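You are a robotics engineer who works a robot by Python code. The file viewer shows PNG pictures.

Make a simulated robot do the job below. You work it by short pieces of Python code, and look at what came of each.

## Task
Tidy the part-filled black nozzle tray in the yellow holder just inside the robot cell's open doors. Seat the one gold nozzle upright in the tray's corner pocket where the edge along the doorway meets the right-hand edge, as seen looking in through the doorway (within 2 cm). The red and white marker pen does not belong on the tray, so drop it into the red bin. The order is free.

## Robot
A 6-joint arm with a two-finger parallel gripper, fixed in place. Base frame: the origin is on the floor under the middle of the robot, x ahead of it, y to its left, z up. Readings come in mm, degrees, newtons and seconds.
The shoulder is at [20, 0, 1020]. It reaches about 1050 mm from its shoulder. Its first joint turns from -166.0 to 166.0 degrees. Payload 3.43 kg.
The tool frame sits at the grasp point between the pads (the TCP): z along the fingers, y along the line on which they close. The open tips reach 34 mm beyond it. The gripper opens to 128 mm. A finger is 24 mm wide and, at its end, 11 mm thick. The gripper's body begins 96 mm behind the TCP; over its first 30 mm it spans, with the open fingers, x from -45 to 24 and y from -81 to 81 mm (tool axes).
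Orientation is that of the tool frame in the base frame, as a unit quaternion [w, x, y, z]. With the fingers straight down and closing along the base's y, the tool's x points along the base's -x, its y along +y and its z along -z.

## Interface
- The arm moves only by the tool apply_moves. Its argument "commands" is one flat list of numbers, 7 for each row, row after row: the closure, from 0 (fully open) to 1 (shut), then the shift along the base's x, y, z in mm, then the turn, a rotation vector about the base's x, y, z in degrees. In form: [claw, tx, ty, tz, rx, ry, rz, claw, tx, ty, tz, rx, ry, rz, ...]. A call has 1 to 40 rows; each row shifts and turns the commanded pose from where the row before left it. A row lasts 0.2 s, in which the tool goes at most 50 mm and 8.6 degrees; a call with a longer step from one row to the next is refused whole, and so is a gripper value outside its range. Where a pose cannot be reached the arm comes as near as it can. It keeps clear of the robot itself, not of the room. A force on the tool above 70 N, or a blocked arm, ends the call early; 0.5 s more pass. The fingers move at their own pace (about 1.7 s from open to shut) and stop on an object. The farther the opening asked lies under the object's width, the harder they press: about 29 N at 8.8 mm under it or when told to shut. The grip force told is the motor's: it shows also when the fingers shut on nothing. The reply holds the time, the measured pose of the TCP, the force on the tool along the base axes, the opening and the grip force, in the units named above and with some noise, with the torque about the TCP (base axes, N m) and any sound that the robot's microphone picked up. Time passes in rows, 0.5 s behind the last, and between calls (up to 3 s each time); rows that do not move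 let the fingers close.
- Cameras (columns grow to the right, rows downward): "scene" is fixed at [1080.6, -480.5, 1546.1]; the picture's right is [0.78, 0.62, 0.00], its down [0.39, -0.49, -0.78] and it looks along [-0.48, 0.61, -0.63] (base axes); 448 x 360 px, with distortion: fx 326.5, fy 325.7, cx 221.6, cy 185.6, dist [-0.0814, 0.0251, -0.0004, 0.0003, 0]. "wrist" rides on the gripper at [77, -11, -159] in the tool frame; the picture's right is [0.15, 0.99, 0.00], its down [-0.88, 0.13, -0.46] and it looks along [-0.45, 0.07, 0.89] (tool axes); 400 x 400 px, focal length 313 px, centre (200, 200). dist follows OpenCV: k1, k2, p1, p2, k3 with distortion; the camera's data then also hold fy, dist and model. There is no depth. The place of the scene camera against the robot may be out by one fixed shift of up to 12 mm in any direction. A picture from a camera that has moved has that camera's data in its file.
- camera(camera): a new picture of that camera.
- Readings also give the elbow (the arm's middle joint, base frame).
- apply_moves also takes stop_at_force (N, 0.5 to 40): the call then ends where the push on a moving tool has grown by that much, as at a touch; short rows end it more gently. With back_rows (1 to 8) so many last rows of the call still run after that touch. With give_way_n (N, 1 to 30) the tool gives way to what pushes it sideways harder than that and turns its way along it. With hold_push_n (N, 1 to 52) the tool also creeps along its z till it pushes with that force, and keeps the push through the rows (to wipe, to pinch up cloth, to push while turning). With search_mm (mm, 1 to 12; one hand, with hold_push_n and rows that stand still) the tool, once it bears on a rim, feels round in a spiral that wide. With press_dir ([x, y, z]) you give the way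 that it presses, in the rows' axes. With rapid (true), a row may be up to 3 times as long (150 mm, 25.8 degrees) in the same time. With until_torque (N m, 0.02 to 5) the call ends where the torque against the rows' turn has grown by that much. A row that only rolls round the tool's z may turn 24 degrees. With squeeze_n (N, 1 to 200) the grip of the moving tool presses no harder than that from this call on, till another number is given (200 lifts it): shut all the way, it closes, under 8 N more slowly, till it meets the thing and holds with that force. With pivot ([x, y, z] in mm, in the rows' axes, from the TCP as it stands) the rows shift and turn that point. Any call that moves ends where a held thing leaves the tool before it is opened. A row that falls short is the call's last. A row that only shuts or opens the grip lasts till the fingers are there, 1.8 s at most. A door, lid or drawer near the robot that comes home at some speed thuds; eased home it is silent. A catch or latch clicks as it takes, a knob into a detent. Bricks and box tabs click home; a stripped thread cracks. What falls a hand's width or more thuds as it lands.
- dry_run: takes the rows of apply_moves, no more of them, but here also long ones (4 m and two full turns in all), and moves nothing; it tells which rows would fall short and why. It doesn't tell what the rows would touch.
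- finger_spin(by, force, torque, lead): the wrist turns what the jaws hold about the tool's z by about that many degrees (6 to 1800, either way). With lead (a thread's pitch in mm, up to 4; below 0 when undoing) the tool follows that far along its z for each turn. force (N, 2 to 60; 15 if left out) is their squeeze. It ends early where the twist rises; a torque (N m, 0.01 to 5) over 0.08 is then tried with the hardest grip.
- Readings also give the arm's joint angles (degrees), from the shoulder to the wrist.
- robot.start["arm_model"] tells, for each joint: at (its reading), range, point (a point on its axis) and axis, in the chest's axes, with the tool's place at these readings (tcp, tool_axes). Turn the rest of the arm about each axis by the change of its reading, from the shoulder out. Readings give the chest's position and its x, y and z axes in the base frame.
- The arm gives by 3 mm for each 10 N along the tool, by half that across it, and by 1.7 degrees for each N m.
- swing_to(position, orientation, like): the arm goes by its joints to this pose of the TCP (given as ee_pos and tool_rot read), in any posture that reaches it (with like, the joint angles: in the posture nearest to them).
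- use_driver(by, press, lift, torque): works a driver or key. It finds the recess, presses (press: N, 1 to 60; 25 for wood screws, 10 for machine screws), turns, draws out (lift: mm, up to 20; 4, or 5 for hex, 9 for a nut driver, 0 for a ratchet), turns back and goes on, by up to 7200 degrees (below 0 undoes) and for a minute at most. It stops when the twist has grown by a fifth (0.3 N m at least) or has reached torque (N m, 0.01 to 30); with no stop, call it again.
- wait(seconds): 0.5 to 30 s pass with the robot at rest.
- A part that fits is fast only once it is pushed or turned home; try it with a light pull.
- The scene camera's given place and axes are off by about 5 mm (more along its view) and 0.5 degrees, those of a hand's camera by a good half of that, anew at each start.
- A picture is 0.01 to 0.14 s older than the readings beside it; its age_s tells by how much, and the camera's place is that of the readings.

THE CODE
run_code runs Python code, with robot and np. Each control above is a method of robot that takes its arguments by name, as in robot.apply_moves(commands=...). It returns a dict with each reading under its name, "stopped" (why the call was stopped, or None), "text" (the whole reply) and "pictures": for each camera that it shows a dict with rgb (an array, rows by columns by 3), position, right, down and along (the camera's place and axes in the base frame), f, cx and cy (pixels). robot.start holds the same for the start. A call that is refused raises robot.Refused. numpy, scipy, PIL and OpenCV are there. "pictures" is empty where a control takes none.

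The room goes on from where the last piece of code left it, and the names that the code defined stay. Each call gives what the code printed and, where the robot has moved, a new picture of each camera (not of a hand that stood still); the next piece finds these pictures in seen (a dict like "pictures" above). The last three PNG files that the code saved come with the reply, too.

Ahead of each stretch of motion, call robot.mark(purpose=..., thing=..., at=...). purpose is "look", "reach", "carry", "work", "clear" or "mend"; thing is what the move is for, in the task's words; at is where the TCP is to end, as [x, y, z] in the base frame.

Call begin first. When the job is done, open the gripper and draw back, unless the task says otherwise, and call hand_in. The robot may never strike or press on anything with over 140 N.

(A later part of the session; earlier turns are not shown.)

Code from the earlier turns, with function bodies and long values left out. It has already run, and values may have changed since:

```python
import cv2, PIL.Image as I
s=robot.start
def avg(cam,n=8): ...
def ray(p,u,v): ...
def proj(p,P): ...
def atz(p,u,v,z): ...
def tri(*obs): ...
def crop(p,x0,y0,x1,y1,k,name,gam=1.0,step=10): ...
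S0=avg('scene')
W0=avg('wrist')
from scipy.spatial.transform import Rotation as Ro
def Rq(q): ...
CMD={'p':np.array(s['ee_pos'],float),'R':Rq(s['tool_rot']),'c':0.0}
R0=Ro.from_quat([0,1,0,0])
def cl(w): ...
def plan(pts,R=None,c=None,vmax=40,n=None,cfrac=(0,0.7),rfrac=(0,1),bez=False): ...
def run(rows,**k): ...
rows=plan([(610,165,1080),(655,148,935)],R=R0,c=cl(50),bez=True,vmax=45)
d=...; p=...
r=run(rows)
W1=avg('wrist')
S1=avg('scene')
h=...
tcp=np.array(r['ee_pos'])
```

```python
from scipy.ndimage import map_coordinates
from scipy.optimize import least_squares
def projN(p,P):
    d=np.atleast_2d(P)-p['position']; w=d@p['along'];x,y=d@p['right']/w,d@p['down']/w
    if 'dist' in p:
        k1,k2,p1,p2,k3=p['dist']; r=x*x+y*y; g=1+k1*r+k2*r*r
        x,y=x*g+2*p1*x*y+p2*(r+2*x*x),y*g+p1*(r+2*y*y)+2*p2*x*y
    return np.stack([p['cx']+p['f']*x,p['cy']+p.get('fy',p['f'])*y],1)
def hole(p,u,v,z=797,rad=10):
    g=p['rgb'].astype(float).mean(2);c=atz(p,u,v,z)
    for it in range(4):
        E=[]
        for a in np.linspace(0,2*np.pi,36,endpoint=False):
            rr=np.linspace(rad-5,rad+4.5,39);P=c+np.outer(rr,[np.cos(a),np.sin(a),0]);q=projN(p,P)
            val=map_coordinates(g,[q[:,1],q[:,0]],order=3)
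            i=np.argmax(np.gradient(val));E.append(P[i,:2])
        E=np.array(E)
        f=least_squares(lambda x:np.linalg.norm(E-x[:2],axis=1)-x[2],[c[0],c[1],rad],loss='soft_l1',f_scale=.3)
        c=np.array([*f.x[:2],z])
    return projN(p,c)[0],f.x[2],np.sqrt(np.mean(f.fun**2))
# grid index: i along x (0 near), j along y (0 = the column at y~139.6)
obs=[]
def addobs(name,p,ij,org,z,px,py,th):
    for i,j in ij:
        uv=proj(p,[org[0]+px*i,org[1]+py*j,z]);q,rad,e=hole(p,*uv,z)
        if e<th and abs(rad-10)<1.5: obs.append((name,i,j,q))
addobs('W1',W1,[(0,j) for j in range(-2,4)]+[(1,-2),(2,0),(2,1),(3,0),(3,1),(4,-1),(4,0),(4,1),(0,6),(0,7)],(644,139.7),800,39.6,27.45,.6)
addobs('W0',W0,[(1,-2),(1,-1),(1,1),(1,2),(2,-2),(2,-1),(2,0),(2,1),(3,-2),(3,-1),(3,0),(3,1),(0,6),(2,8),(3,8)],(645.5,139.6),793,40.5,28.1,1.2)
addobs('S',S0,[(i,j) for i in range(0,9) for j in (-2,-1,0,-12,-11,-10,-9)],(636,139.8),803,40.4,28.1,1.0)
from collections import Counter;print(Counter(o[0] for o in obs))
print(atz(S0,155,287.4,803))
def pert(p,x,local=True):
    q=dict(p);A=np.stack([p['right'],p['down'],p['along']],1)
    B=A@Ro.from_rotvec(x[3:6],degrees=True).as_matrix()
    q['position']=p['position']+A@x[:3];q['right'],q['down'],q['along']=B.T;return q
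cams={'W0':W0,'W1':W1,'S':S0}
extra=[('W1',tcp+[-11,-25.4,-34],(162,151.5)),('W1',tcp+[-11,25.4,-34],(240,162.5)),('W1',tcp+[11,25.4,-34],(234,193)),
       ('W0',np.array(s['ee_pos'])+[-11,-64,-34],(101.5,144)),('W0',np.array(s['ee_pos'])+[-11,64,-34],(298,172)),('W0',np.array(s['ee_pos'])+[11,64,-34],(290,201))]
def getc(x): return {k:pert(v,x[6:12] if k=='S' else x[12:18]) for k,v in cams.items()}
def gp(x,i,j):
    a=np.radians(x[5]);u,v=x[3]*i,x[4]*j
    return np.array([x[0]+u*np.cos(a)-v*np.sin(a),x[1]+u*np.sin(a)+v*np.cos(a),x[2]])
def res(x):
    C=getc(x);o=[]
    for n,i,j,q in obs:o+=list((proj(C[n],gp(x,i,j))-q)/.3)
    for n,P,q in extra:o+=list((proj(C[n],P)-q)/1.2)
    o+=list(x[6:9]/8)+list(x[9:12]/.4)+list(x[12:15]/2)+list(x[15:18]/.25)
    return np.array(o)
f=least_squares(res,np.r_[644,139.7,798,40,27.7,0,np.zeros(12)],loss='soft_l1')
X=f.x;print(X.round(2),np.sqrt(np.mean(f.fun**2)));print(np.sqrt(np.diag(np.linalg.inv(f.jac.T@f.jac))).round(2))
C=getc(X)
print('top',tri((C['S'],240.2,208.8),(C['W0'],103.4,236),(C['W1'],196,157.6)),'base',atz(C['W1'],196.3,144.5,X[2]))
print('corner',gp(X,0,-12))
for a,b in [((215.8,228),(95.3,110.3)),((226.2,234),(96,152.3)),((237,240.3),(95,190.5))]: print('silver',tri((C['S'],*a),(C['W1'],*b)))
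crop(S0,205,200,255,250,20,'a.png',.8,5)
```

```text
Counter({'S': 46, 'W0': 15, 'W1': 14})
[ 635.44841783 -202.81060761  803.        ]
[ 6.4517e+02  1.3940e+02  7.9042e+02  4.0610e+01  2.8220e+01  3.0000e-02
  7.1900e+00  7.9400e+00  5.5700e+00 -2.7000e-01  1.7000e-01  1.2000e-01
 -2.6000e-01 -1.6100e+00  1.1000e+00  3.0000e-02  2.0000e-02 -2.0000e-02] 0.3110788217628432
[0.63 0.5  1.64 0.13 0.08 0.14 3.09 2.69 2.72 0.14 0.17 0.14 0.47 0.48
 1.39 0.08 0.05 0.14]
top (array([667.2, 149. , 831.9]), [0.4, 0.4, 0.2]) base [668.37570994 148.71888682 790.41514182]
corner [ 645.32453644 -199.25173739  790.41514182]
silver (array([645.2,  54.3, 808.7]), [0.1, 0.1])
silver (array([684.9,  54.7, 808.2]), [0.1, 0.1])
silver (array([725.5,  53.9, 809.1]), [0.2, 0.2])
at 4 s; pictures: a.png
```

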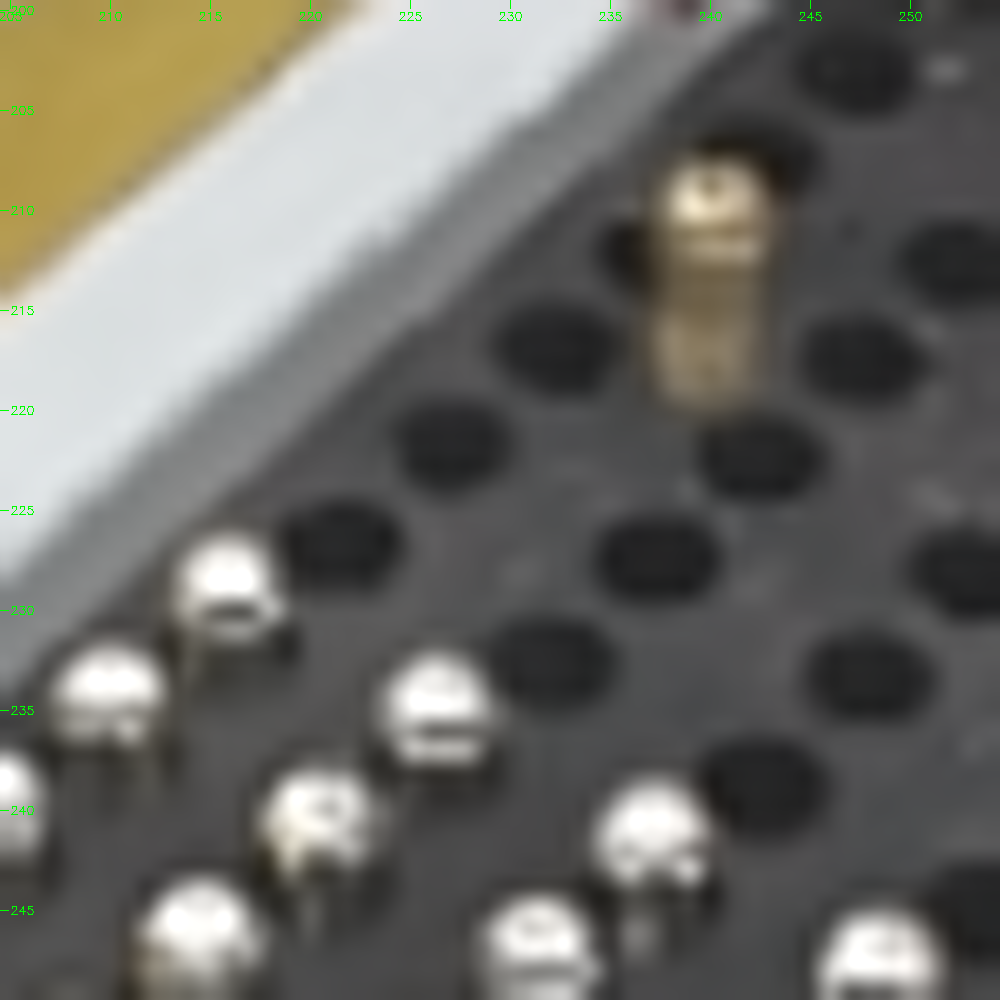

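```python
np.set_printoptions(suppress=True,precision=2)
print([proj(C['S'],tcp+[dx,dy,-34]).round(1) for dx,dy in((-12,-36),(12,-36),(12,-25),(12,25),(12,36))])
off=np.array(r['ee_pos'])-CMD['p']
Rn=Ro.from_euler('z',-11.5,degrees=True)*R0
r=run(plan([np.array([667.4,149,915])-off,np.array([667.4,149,882])-off],R=Rn,c=cl(40),bez=True,n=5))
W2=avg('wrist');S2=avg('scene');r2=r
crop(W2,120,100,280,260,7,'a.png',.7)
crop(S2,210,170,270,230,16,'b.png',.7,5)
```

```text
[array([226.9, 194.2]), array([233.3, 197.4]), array([235.5, 195.5]), array([245.2, 187.2]), array([247.3, 185.4])]
time_s: 5.8
ee_pos: [669.8, 146.8, 880.9]
tool_rot: [-0.002, 0.099, 0.995, -0.001]
force: [-0.3, 1.1, 0.5]
torque: [0.0, -0.02, 0.0]
grip_width: 39.9
grip_force: 0.0
joint angles: [-12.8, 41.6, 0.0, 77.1, 0.0, 61.6, 24.1]
elbow: [305.4, 63.4, 1292.2]
joints allow a turn about the tool's z of: [140.0, -190.0]
chest position: [0.9, -0.4, 1017.9]
chest axes: [[1.0, -0.0003, -0.0005], [0.0003, 1.0, 0.0], [0.0005, 0.0, 1.0]]
cmd [669.8 146.7 880.8]
at 6 s; pictures: scene, wrist, a.png, b.png
```

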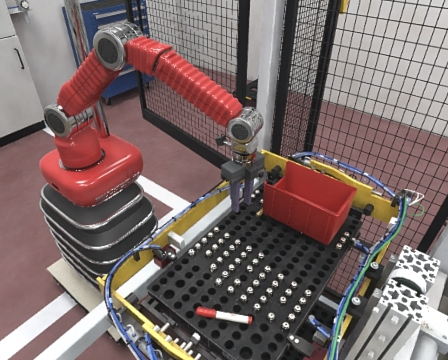

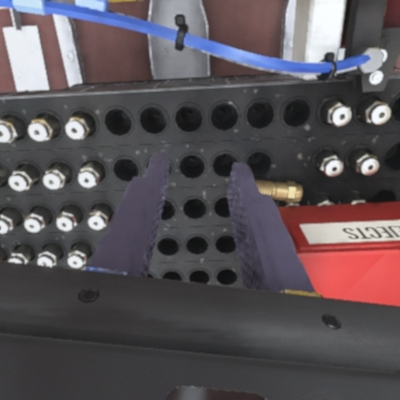

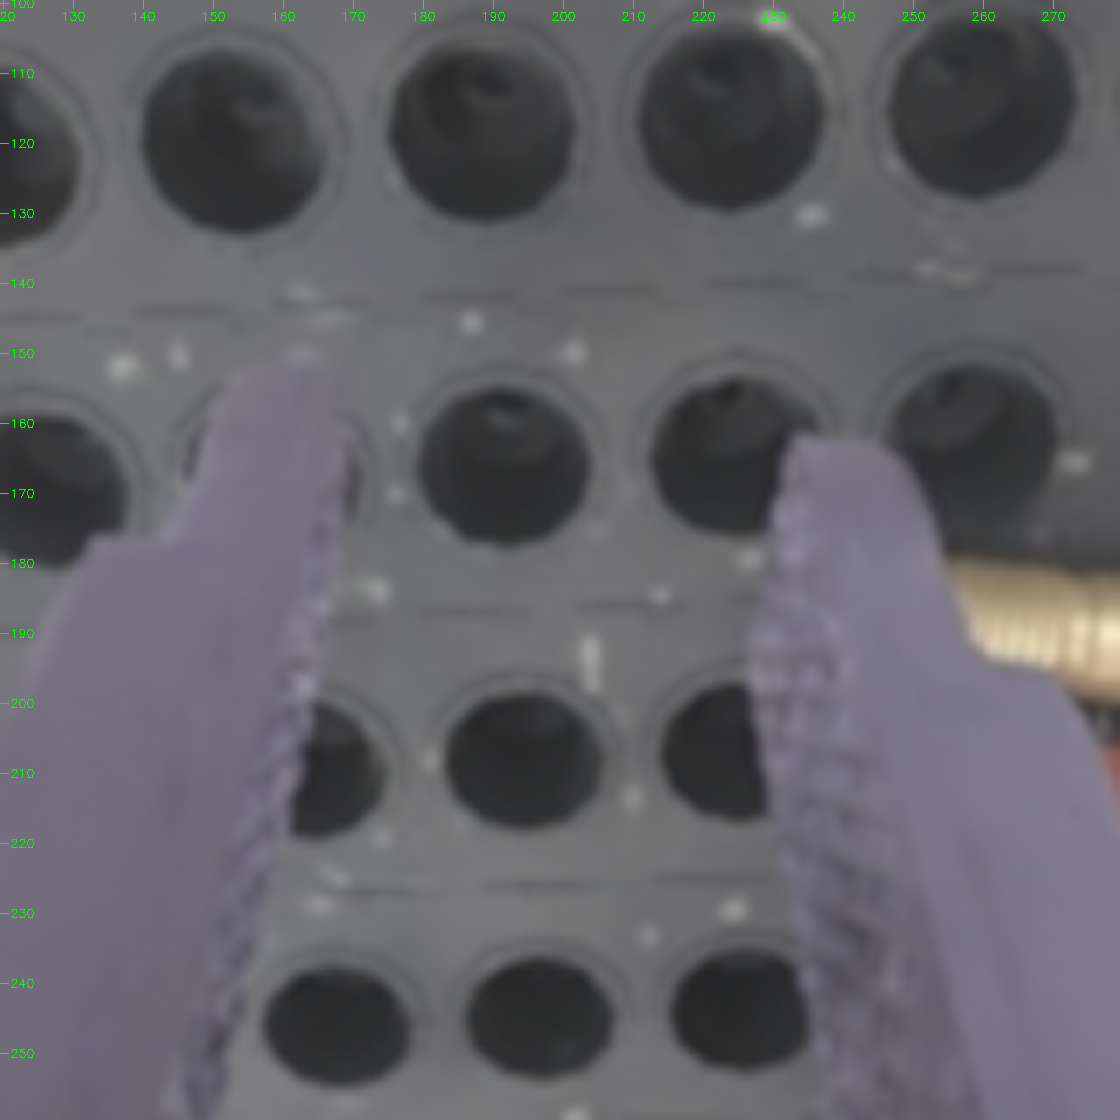

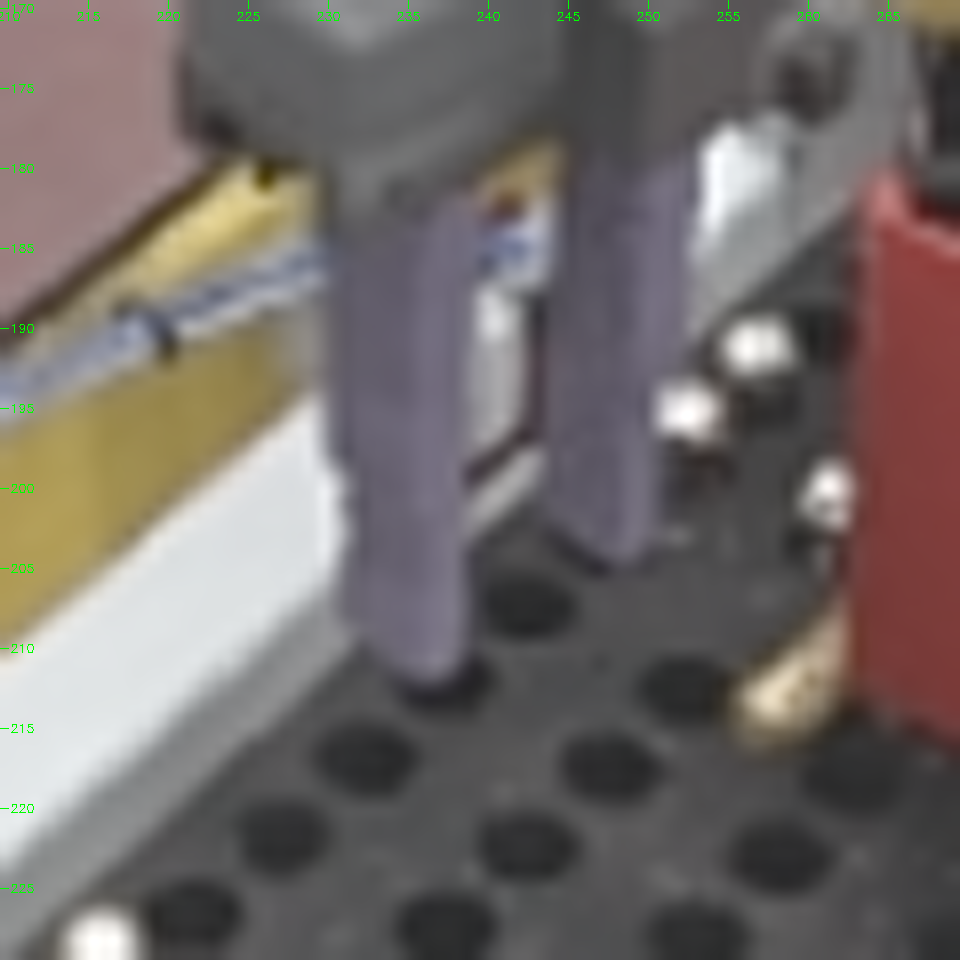

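```python
W2b=avg('wrist');S2b=avg('scene')
print(np.abs(W2b['rgb']-W2['rgb'])[170:215,245:315].mean())
crop(W2b,235,135,400,265,8,'a.png',.7)
crop(W2b,0,0,400,300,3,'b.png',.8,20)
cams['W2']=W2b
addobs('W2',W2b,[(0,j) for j in range(-2,4)]+[(1,0),(2,0),(3,0),(3,-1)],(646.5,139.6),791,40.6,28.2,.6)
tcp2=np.array(r2['ee_pos']);R2=Rq(r2['tool_rot'])
f=least_squares(res,X,loss='soft_l1');X=f.x;print(X.round(2),np.sqrt(np.mean(f.fun**2)),Counter(o[0] for o in obs))
C=getc(X)
for n in('W0','W1','W2','S'): print(n,np.mean([atz(C[n],*q,X[2])-gp(X,i,j) for m,i,j,q in obs if m==n],0))
print([proj(C['S'],tcp2+R2.apply([-dx,dy,34])).round(1) for dx,dy in((-12,-31),(12,-31),(12,-20),(-12,20),(12,20),(12,31))])
```

```text
0.4122883597883598
[641.02 140.16 796.39  40.61  28.25   0.5    9.5    2.11   3.57  -0.24
  -0.14  -0.22   2.93   0.25  -6.41   0.41  -0.14  -0.56] 1.0544849165715697 Counter({'S': 46, 'W0': 15, 'W1': 14, 'W2': 10})
W0 [-0.37 -0.04  0.  ]
W1 [ 0.46  0.2  -0.  ]
W2 [-0.38 -0.12  0.  ]
S [ 0.01 -0.04  0.  ]
[array([231.3, 210.6]), array([236.5, 214.7]), array([239.1, 213.1]), array([243.4, 203.5]), array([248.6, 207.5]), array([251.2, 205.9])]
at 6 s; pictures: a.png, b.png
```

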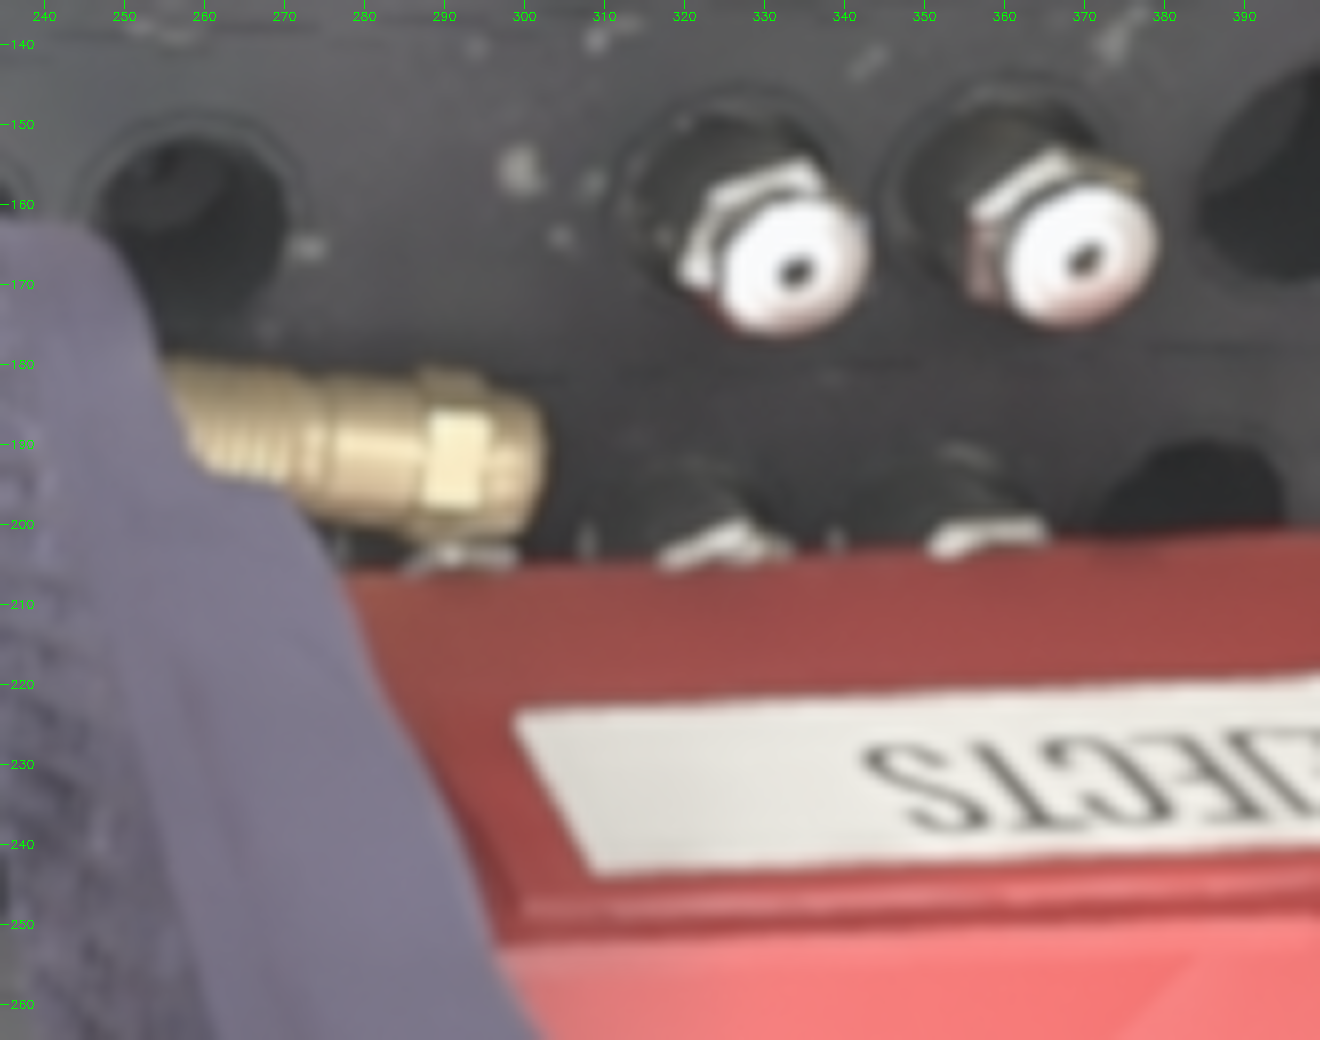

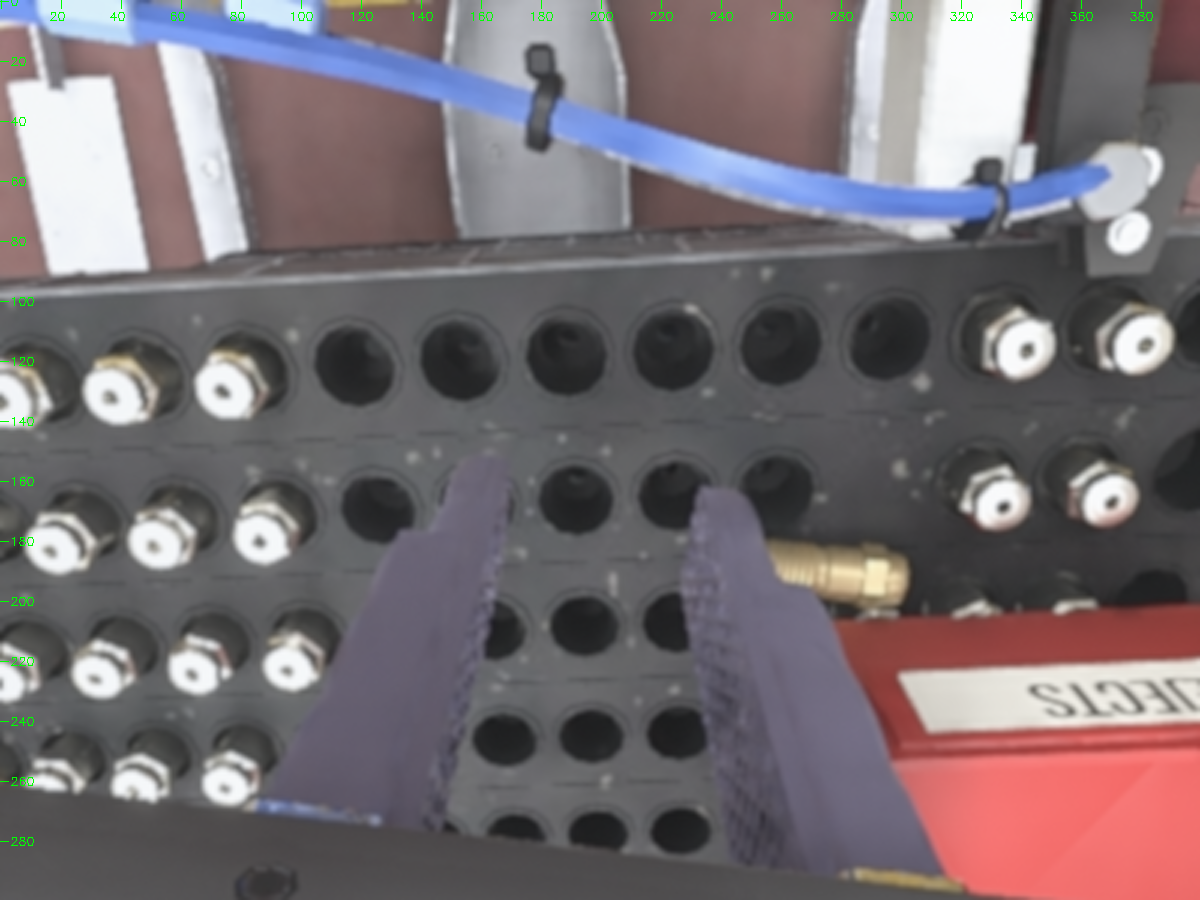

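```python
POSE={'W0':(np.array(s['ee_pos']),Rq(s['tool_rot'])),'W1':(tcp,R0),'W2':(tcp2,R2)}
sx=[('W2',(12,-31),(236.3,212.3)),('W2',(-12,-31),(230.8,208.8)),('W2',(12,20),(248.3,205)),('W2',(-12,20),(243.3,201.3)),('W1',(12,-36),(233.5,197)),('W1',(-12,-36),(227.2,194))]
WN=['W0','W1','W2']
def dv(x,k): i=18+6*WN.index(k);return x[i:i+6]
def getc(x):
    C={}
    for k,v in cams.items():
        if k=='S': C[k]=pert(v,x[6:12])
        else:
            q=pert(v,x[12:18]);d=dv(x,k);q=pert(q,np.r_[0,0,0,d[3:]]);q['position']=q['position']+d[:3];C[k]=q
    return C
def res(x):
    C=getc(x);o=[]
    for n,i,j,q in obs:o+=list((proj(C[n],gp(x,i,j))-q)/.2)
    for n,P,q in extra:o+=list((proj(pert(cams[n],x[12:18]),P)-q)/1.0)
    for n,(dx,dy),q in sx:o+=list((proj(C['S'],POSE[n][0]+dv(x,n)[:3]+POSE[n][1].apply([-dx,dy,33]))-q)/.6)
    o+=list(x[6:9]/8)+list(x[9:12]/.4)+list(x[12:15]/2)+list(x[15:18]/.25)
    for k in WN:o+=list(dv(x,k)/[1,1,.7,.12,.12,.12])
    return np.array(o)
f=least_squares(res,np.r_[645,139.7,791,40.6,28.2,0,np.zeros(30)],loss='soft_l1');X=f.x
print(X.reshape(-1,6),np.sqrt(np.mean(f.fun**2)));print(np.sqrt(np.diag(np.linalg.inv(f.jac.T@f.jac)))[:6]);C=getc(X);ZT=X[2]
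print('nozzle',[atz(C['W2'],*uv,ZT+8).round(1) for uv in[(257,188),(275,190),(287,191),(295.5,192),(301,192.5)]],atz(C['S'],257.5,214,ZT+8))
print('label',tri((C['W0'],132,260.5),(C['W2'],298.7,223.5)),tri((C['W0'],130.3,268.7),(C['W2'],308.5,244.3)),tri((C['W0'],181.5,266),(C['W1'],374,232.5)),tri((C['W0'],181,274.5),(C['W1'],384.5,250)))
print('bin bottom corner',tri((C['S'],262.7,212.5),(C['W1'],237,206.5),(C['W0'],127.5,251.7)),tri((C['W0'],189.5,258.5),(C['W1'],369,220.5)))
crop(W1,205,190,400,305,7,'a.png',.8)
crop(S0,250,150,365,250,11,'b.png',.8)
crop(W0,110,235,210,290,12,'c.png',.8)
```

```text
[[644.39 138.77 790.58  40.57  28.22  -0.  ]
 [  5.17   8.27   6.02  -0.25   0.22   0.12]
 [ -0.08  -1.53   0.59   0.05  -0.02   0.02]
 [ -0.12  -0.04  -0.05   0.03  -0.01  -0.01]
 [ -0.3   -0.54  -0.21   0.05  -0.    -0.01]
 [  0.38   0.54   0.36  -0.08   0.03   0.03]] 0.40433082569850143
[0.86 0.91 1.1  0.13 0.08 0.18]
nozzle [array([704.1, 193.6, 798.6]), array([706.7, 208.9, 798.6]), array([708.2, 219.2, 798.6]), array([709.5, 226.6, 798.6]), array([710.2, 231.3, 798.6])] [705.11 193.24 798.58]
label (array([708.8, 214.8, 849.7]), [0.5, 0.5]) (array([712. , 215.6, 871.8]), [0.2, 0.2]) (array([708.9, 322.5, 847.9]), [0.1, 0.1]) (array([713.6, 323.1, 869.6]), [0.4, 0.4])
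bin bottom corner (array([719.7, 198.2, 809.5]), [1.2, 1.2, 2.2]) (array([716.4, 340. , 809. ]), [0.3, 0.3])
at 6 s; pictures: a.png, b.png, c.png
```

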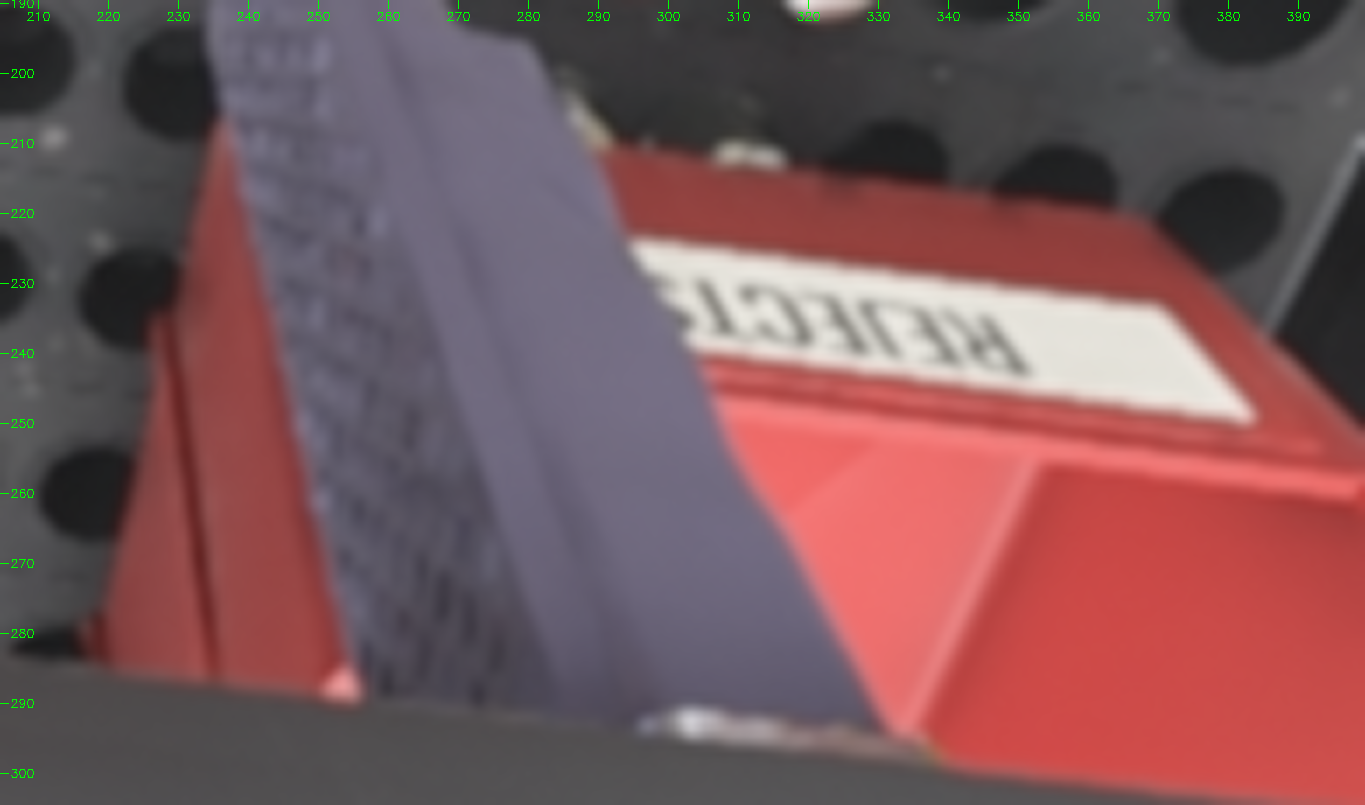

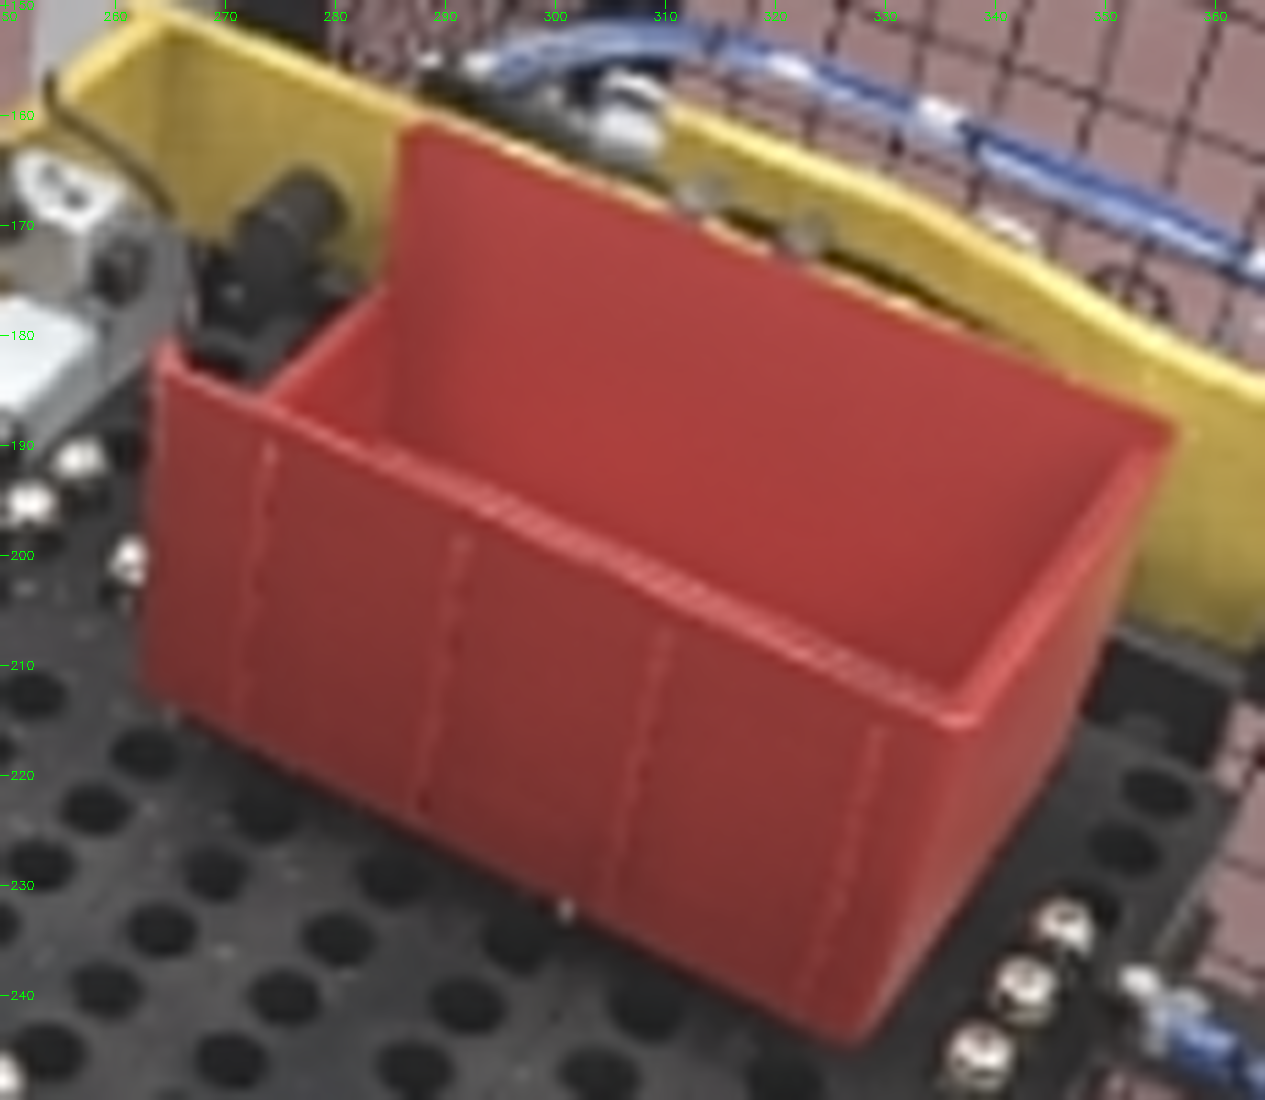

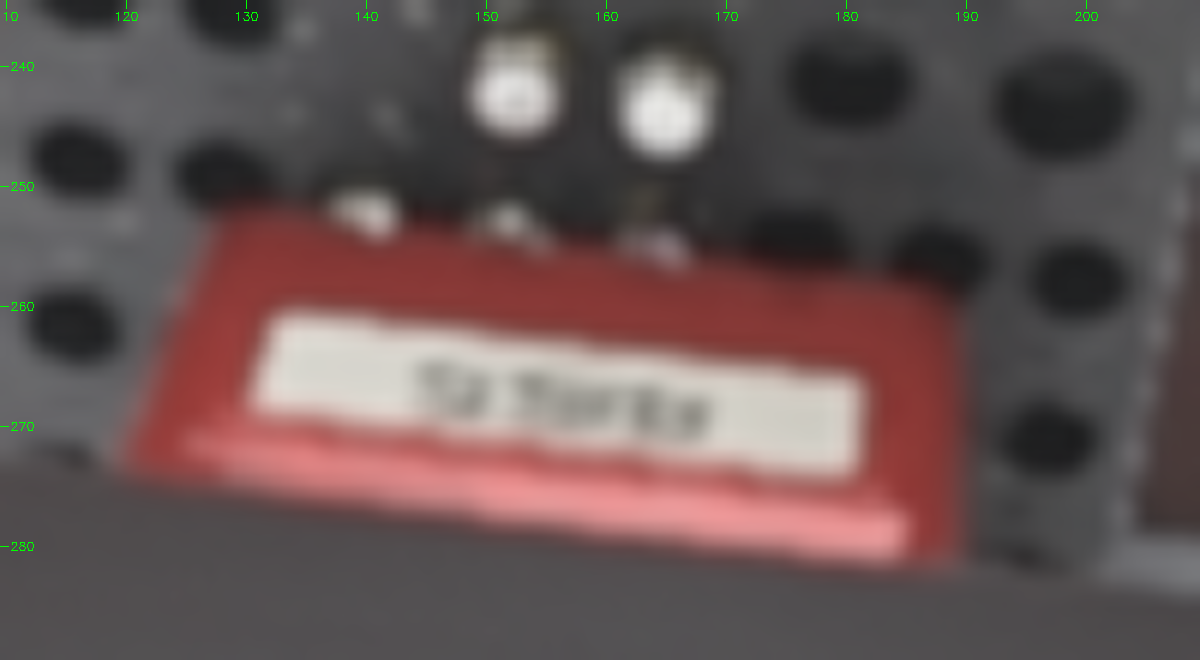

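```python
print('side bottom edge',[atz(C['W1'],*uv,809).round(1) for uv in[(236,207),(233,218),(230,231),(222.5,265)]])
print('scene side bottom',[atz(C['S'],*uv,809).round(1) for uv in[(262.7,212.5),(280,221.5),(310,236.8),(326.5,245)]])
print('front bottom edge',[atz(C['W2'],*uv,809).round(1) for uv in[(280,206),(340,203.3),(395,201)]],[atz(C['W1'],*uv,809).round(1) for uv in[(292,210.5),(360,219.5)]])
t=tri((C['S'],264.7,181.5),(C['W1'],254,287));print('top corner',t)
zb=t[0][2]
print([atz(C['S'],*uv,zb).round(0) for uv in[(264.5,182.5),(337,215.8),(356.5,188.5),(287,161)]])
def top(p,z,x0,x1,y0,y1,k,name,gam=.7,step=20):
    xs=np.arange(x0,x1,1/k);ys=np.arange(y0,y1,1/k);XX,YY=np.meshgrid(xs,ys,indexing='ij')
    q=projN(p,np.stack([XX.ravel(),YY.ravel(),np.full(XX.size,z)],1)).reshape(*XX.shape,2).astype(np.float32)
    a=cv2.remap(p['rgb'].astype(np.float32),q[...,0],q[...,1],cv2.INTER_CUBIC)
    a=(255*(np.clip(a,0,255)/255)**gam).astype(np.uint8).copy()
    for y in range(-(-y0//step)*step,y1,step):
        U=int((y-y0)*k);cv2.line(a,(U,0),(U,8),(0,255,0));cv2.putText(a,str(y),(U-14,20),0,.4,(0,255,0))
        for x in range(-(-x0//step)*step,x1,step): cv2.circle(a,(U,int((x-x0)*k)),1,(0,255,0))
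    for x in range(-(-x0//step)*step,x1,step):
        V=int((x-x0)*k);cv2.line(a,(0,V),(8,V),(0,255,0));cv2.putText(a,str(x),(10,V+4),0,.4,(0,255,0))
    I.fromarray(a).save(name);return a
def cS(p): return pert(p,X[6:12])
def cW(p): return pert(p,X[12:18])
top(cS(S2b),ZT,500,1020,-380,300,2,'a.png',step=40)
top(C['W2'],ZT+8,660,740,160,280,10,'b.png',step=10)
a=crop(S2b,245,198,275,224,32,'c.png',.8,5)
ax=np.array([np.sin(np.radians(9.4)),np.cos(np.radians(9.4)),0]);nx=np.cross(ax,[0,0,1])
tail=np.array([703.5,190.5,ZT+7.5])
for t_ in np.linspace(0,6.28,40):
    q=proj(C['S'],tail+7.5*(np.cos(t_)*nx+np.sin(t_)*np.array([0,0,1])));cv2.circle(a,(int((q[0]-245+.5)*32),int((q[1]-198+.5)*32)),2,(0,255,0),-1)
I.fromarray(a).save('c.png')
```

```text
side bottom edge [array([721.9, 197.8, 809. ]), array([735.3, 197.3, 809. ]), array([751.8, 197.3, 809. ]), array([798.5, 197.6, 809. ])]
scene side bottom [array([719.8, 199.9, 809. ]), array([784.5, 199. , 809. ]), array([888.1, 198.6, 809. ]), array([941. , 199.2, 809. ])]
front bottom edge [array([716.8, 211.5, 809. ]), array([716.7, 261.3, 809. ]), array([716.7, 306.5, 809. ])] [array([717.2, 256.3, 809. ]), array([717. , 330.4, 809. ])]
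top corner (array([715.6, 197. , 935. ]), [1.2, 1.2])
[array([718., 194., 935.]), array([946., 193., 935.]), array([946., 338., 935.]), array([715., 334., 935.])]
at 6 s; pictures: a.png, b.png, c.png
```

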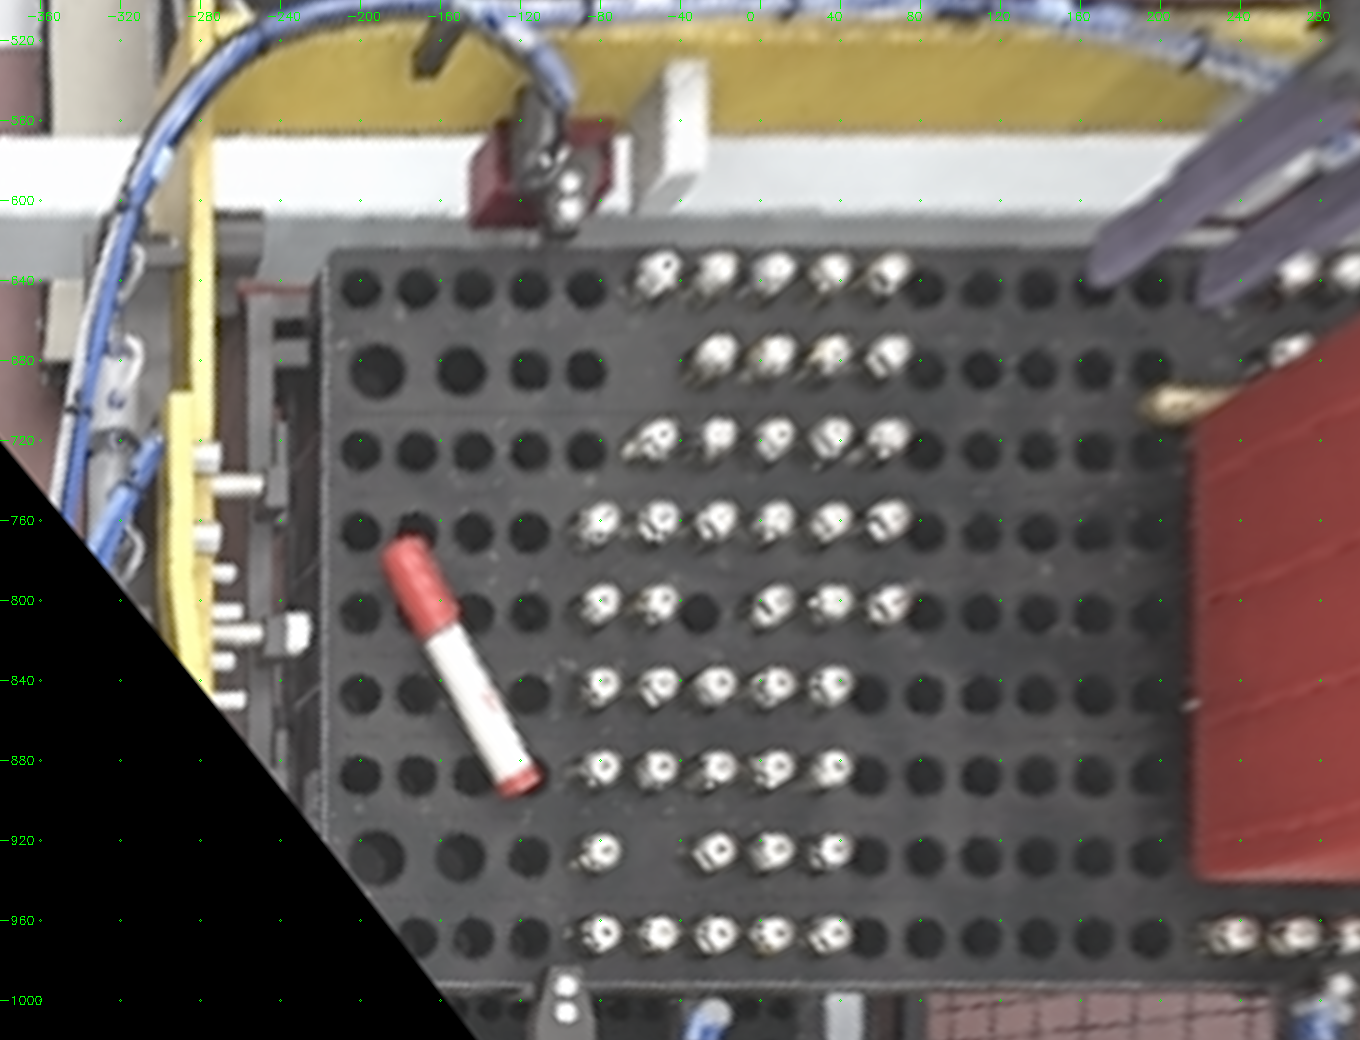

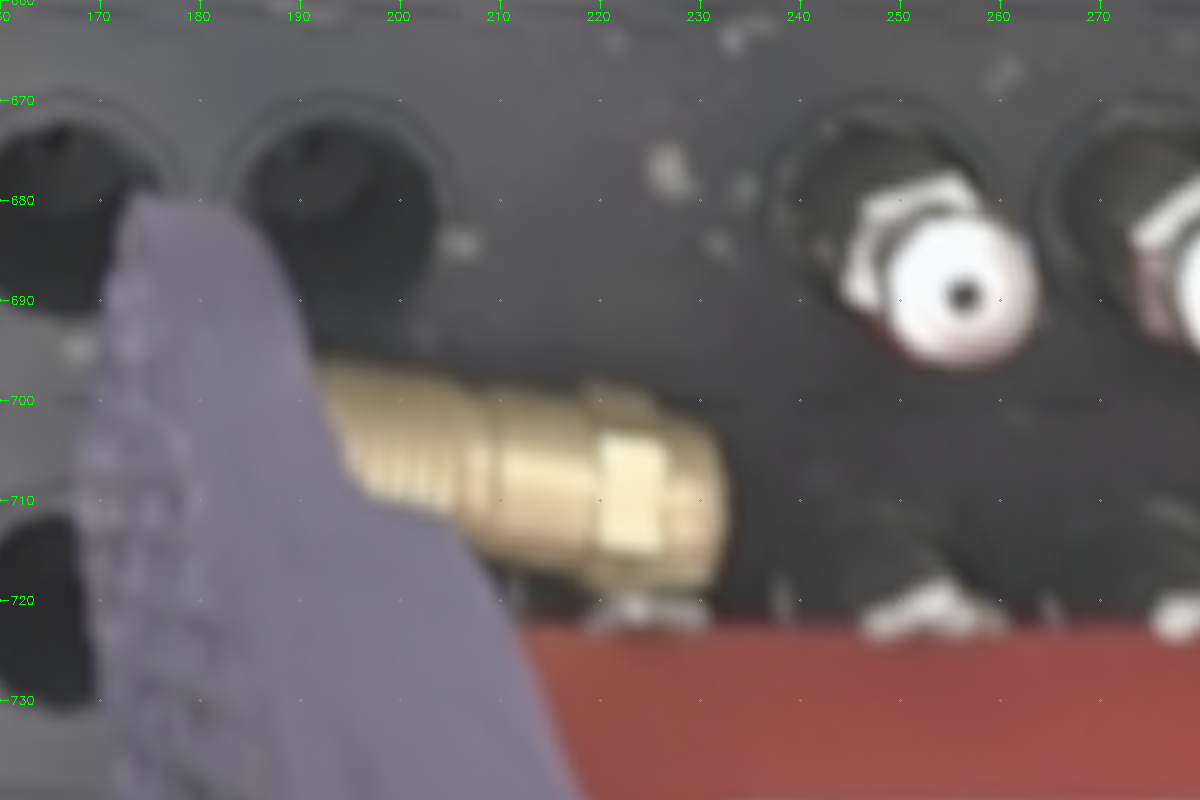

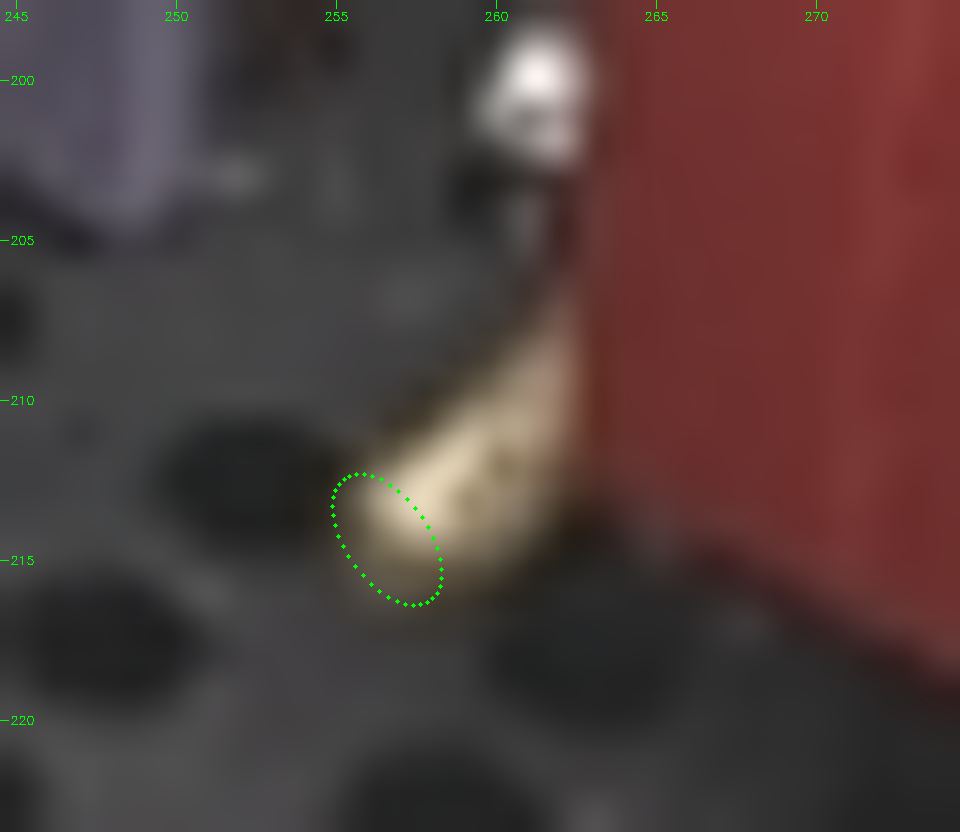

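```python
UP=np.array([0,0,1.])
def Rlean(a,psi):
    # camera side toward horizontal a; psi>0: fingers point toward a
    p=np.radians(psi);z=-np.cos(p)*UP+np.sin(p)*a;x=np.cos(p)*a+np.sin(p)*UP
    return Ro.from_matrix(np.stack([x,np.cross(z,x),z],1))
def boxpts(x0,x1,y0,y1,z0,z1,st):
    g=np.meshgrid(*[np.linspace(a,b,int(np.ceil((b-a)/st))+1) for a,b in((x0,x1),(y0,y1),(z0,z1))]);return np.stack([a.ravel() for a in g],1)
def hand(w):
    h=w/2
    return {'finger':np.vstack([boxpts(-12,12,h,h+11,14,34,2),boxpts(-12,12,-h-11,-h,14,34,2),boxpts(-12,12,h,h+19,-96,14,4),boxpts(-12,12,-h-19,-h,-96,14,4)]),
     'body':np.vstack([boxpts(-45,24,-81,81,-150,-96,8),boxpts(-50,50,-50,50,-300,-150,12)]),'cam':boxpts(58,102,-30,8,-190,-150,8)}
OB={'bin':(716,947,196,340,809,936),'binrim':(745,947,192,340,809,936),'seated':(635,980,-68,64,780,809),'seated2':(757,980,-96,-60,780,809),'seatedL':(635,696,242,290,780,809),
    'tray':(625,992,-216,380,760,ZT),'wallF':(540,560,-310,460,760,858),'cableF':(545,610,-140,260,850,892),'clampL':(560,632,235,275,780,862)}
def clear(rows,w=None,sub=3):
    p=CMD['p'].copy();R=CMD['R'];best={}
    for k,row in enumerate(np.array(rows).reshape(-1,7)):
        H=hand(w or 128*(1-row[0]))
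        for _ in range(sub):
            p=p+row[1:4]/sub;R=Ro.from_rotvec(row[4:]/sub,degrees=True)*R
            for hn,P in H.items():
                Q=p+R.apply(P)
                for on,b in OB.items():
                    d=np.linalg.norm(np.maximum(0,np.maximum(np.array(b[::2])-Q,Q-np.array(b[1::2]))),axis=1).min()
                    if d<best.get((hn,on),(40,))[0]:best[(hn,on)]=(round(float(d),1),k)
    print(best)
def dry(rows): print(robot.dry_run(commands=[float(x) for x in np.array(rows).ravel()])['text'])
psi=11;Rg=Rlean(ax,psi)
def tailpose(ov,h):
    # ov: overlap on the nozzle's axis, h: lowest finger corner above the tray
    p=np.radians(psi);zc=ZT+h+12*np.sin(p)
    sc_=ov-12/np.cos(p)+(tail[2]-zc)*np.tan(p)
    tip=tail+ax*sc_;tip[2]=zc;return tip-Rg.apply([0,0,34])
Pg=tailpose(9,1.2);Ppre=Pg-ax*20+UP*12;print(Pg,Ppre)
rows=plan([(685,150,885),Ppre+[0,-3,45],Ppre],R=Rg,c=cl(25),bez=True,n=19,rfrac=(0,.85))
print(np.linalg.norm(rows[:,4:],axis=1).max());clear(rows);dry(rows)
clear(np.vstack([rows,[cl(25),*(Pg-Ppre),0,0,0]]))
```

```text
[702.04 181.69 827.45] [698.77 161.96 839.45]
8.181536101349714
{('finger', 'bin'): (10.6, 7), ('finger', 'binrim'): (22.3, 11), ('body', 'binrim'): (28.8, 11), ('body', 'bin'): (30.8, 11), ('finger', 'tray'): (13.2, 18), ('body', 'cableF'): (33.1, 18)}
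every row is in reach
{('finger', 'bin'): (1.0, 19), ('finger', 'binrim'): (9.6, 19), ('body', 'binrim'): (12.1, 19), ('body', 'bin'): (11.2, 19), ('finger', 'tray'): (1.2, 19), ('body', 'cableF'): (21.2, 19), ('finger', 'seatedL'): (38.5, 19)}
at 6 s; pictures: scene, wrist
```

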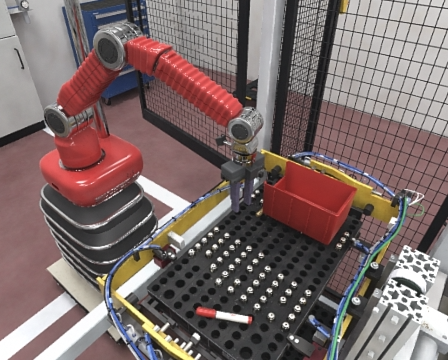

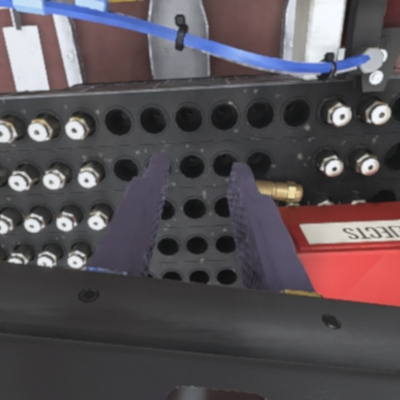

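```python
robot.mark(purpose="mend",thing="gold nozzle",at=[float(v) for v in Pg])
rows=plan([(678,146,880),Ppre+[-5,-8,42],Ppre],R=Rg,c=cl(25),bez=True,n=17,rfrac=(0,.95))
clear(rows)
r3=run(rows)
W3=avg('wrist');S3=avg('scene')
crop(W3,120,70,280,230,7,'a.png',.7)
crop(S3,225,180,285,235,16,'b.png',.7,5)
top(cW(W3),ZT+8,660,750,150,280,9,'c.png',step=10)
```

```text
{('finger', 'bin'): (12.1, 7), ('body', 'binrim'): (21.9, 10), ('body', 'bin'): (23.7, 10), ('finger', 'binrim'): (23.6, 12), ('finger', 'tray'): (13.2, 16), ('body', 'cableF'): (33.1, 16)}
time_s: 9.7
ee_pos: [698.0, 162.9, 839.6]
tool_rot: [-0.061, 0.758, 0.645, 0.071]
force: [0.0, 0.5, -0.7]
torque: [0.01, 0.0, -0.02]
grip_width: 24.8
grip_force: 0.0
joint angles: [-9.9, 46.7, 0.0, 74.9, 12.5, 55.6, 102.2]
elbow: [332.8, 53.0, 1263.8]
joints allow a turn about the tool's z of: [70.0, -270.0]
chest position: [0.9, -0.4, 1017.9]
chest axes: [[1.0, -0.0002, -0.0005], [0.0002, 1.0, 0.0], [0.0005, 0.0, 1.0]]
cmd [698.8 162.  839.4]
at 10 s; pictures: scene, wrist, a.png, b.png, c.png
```

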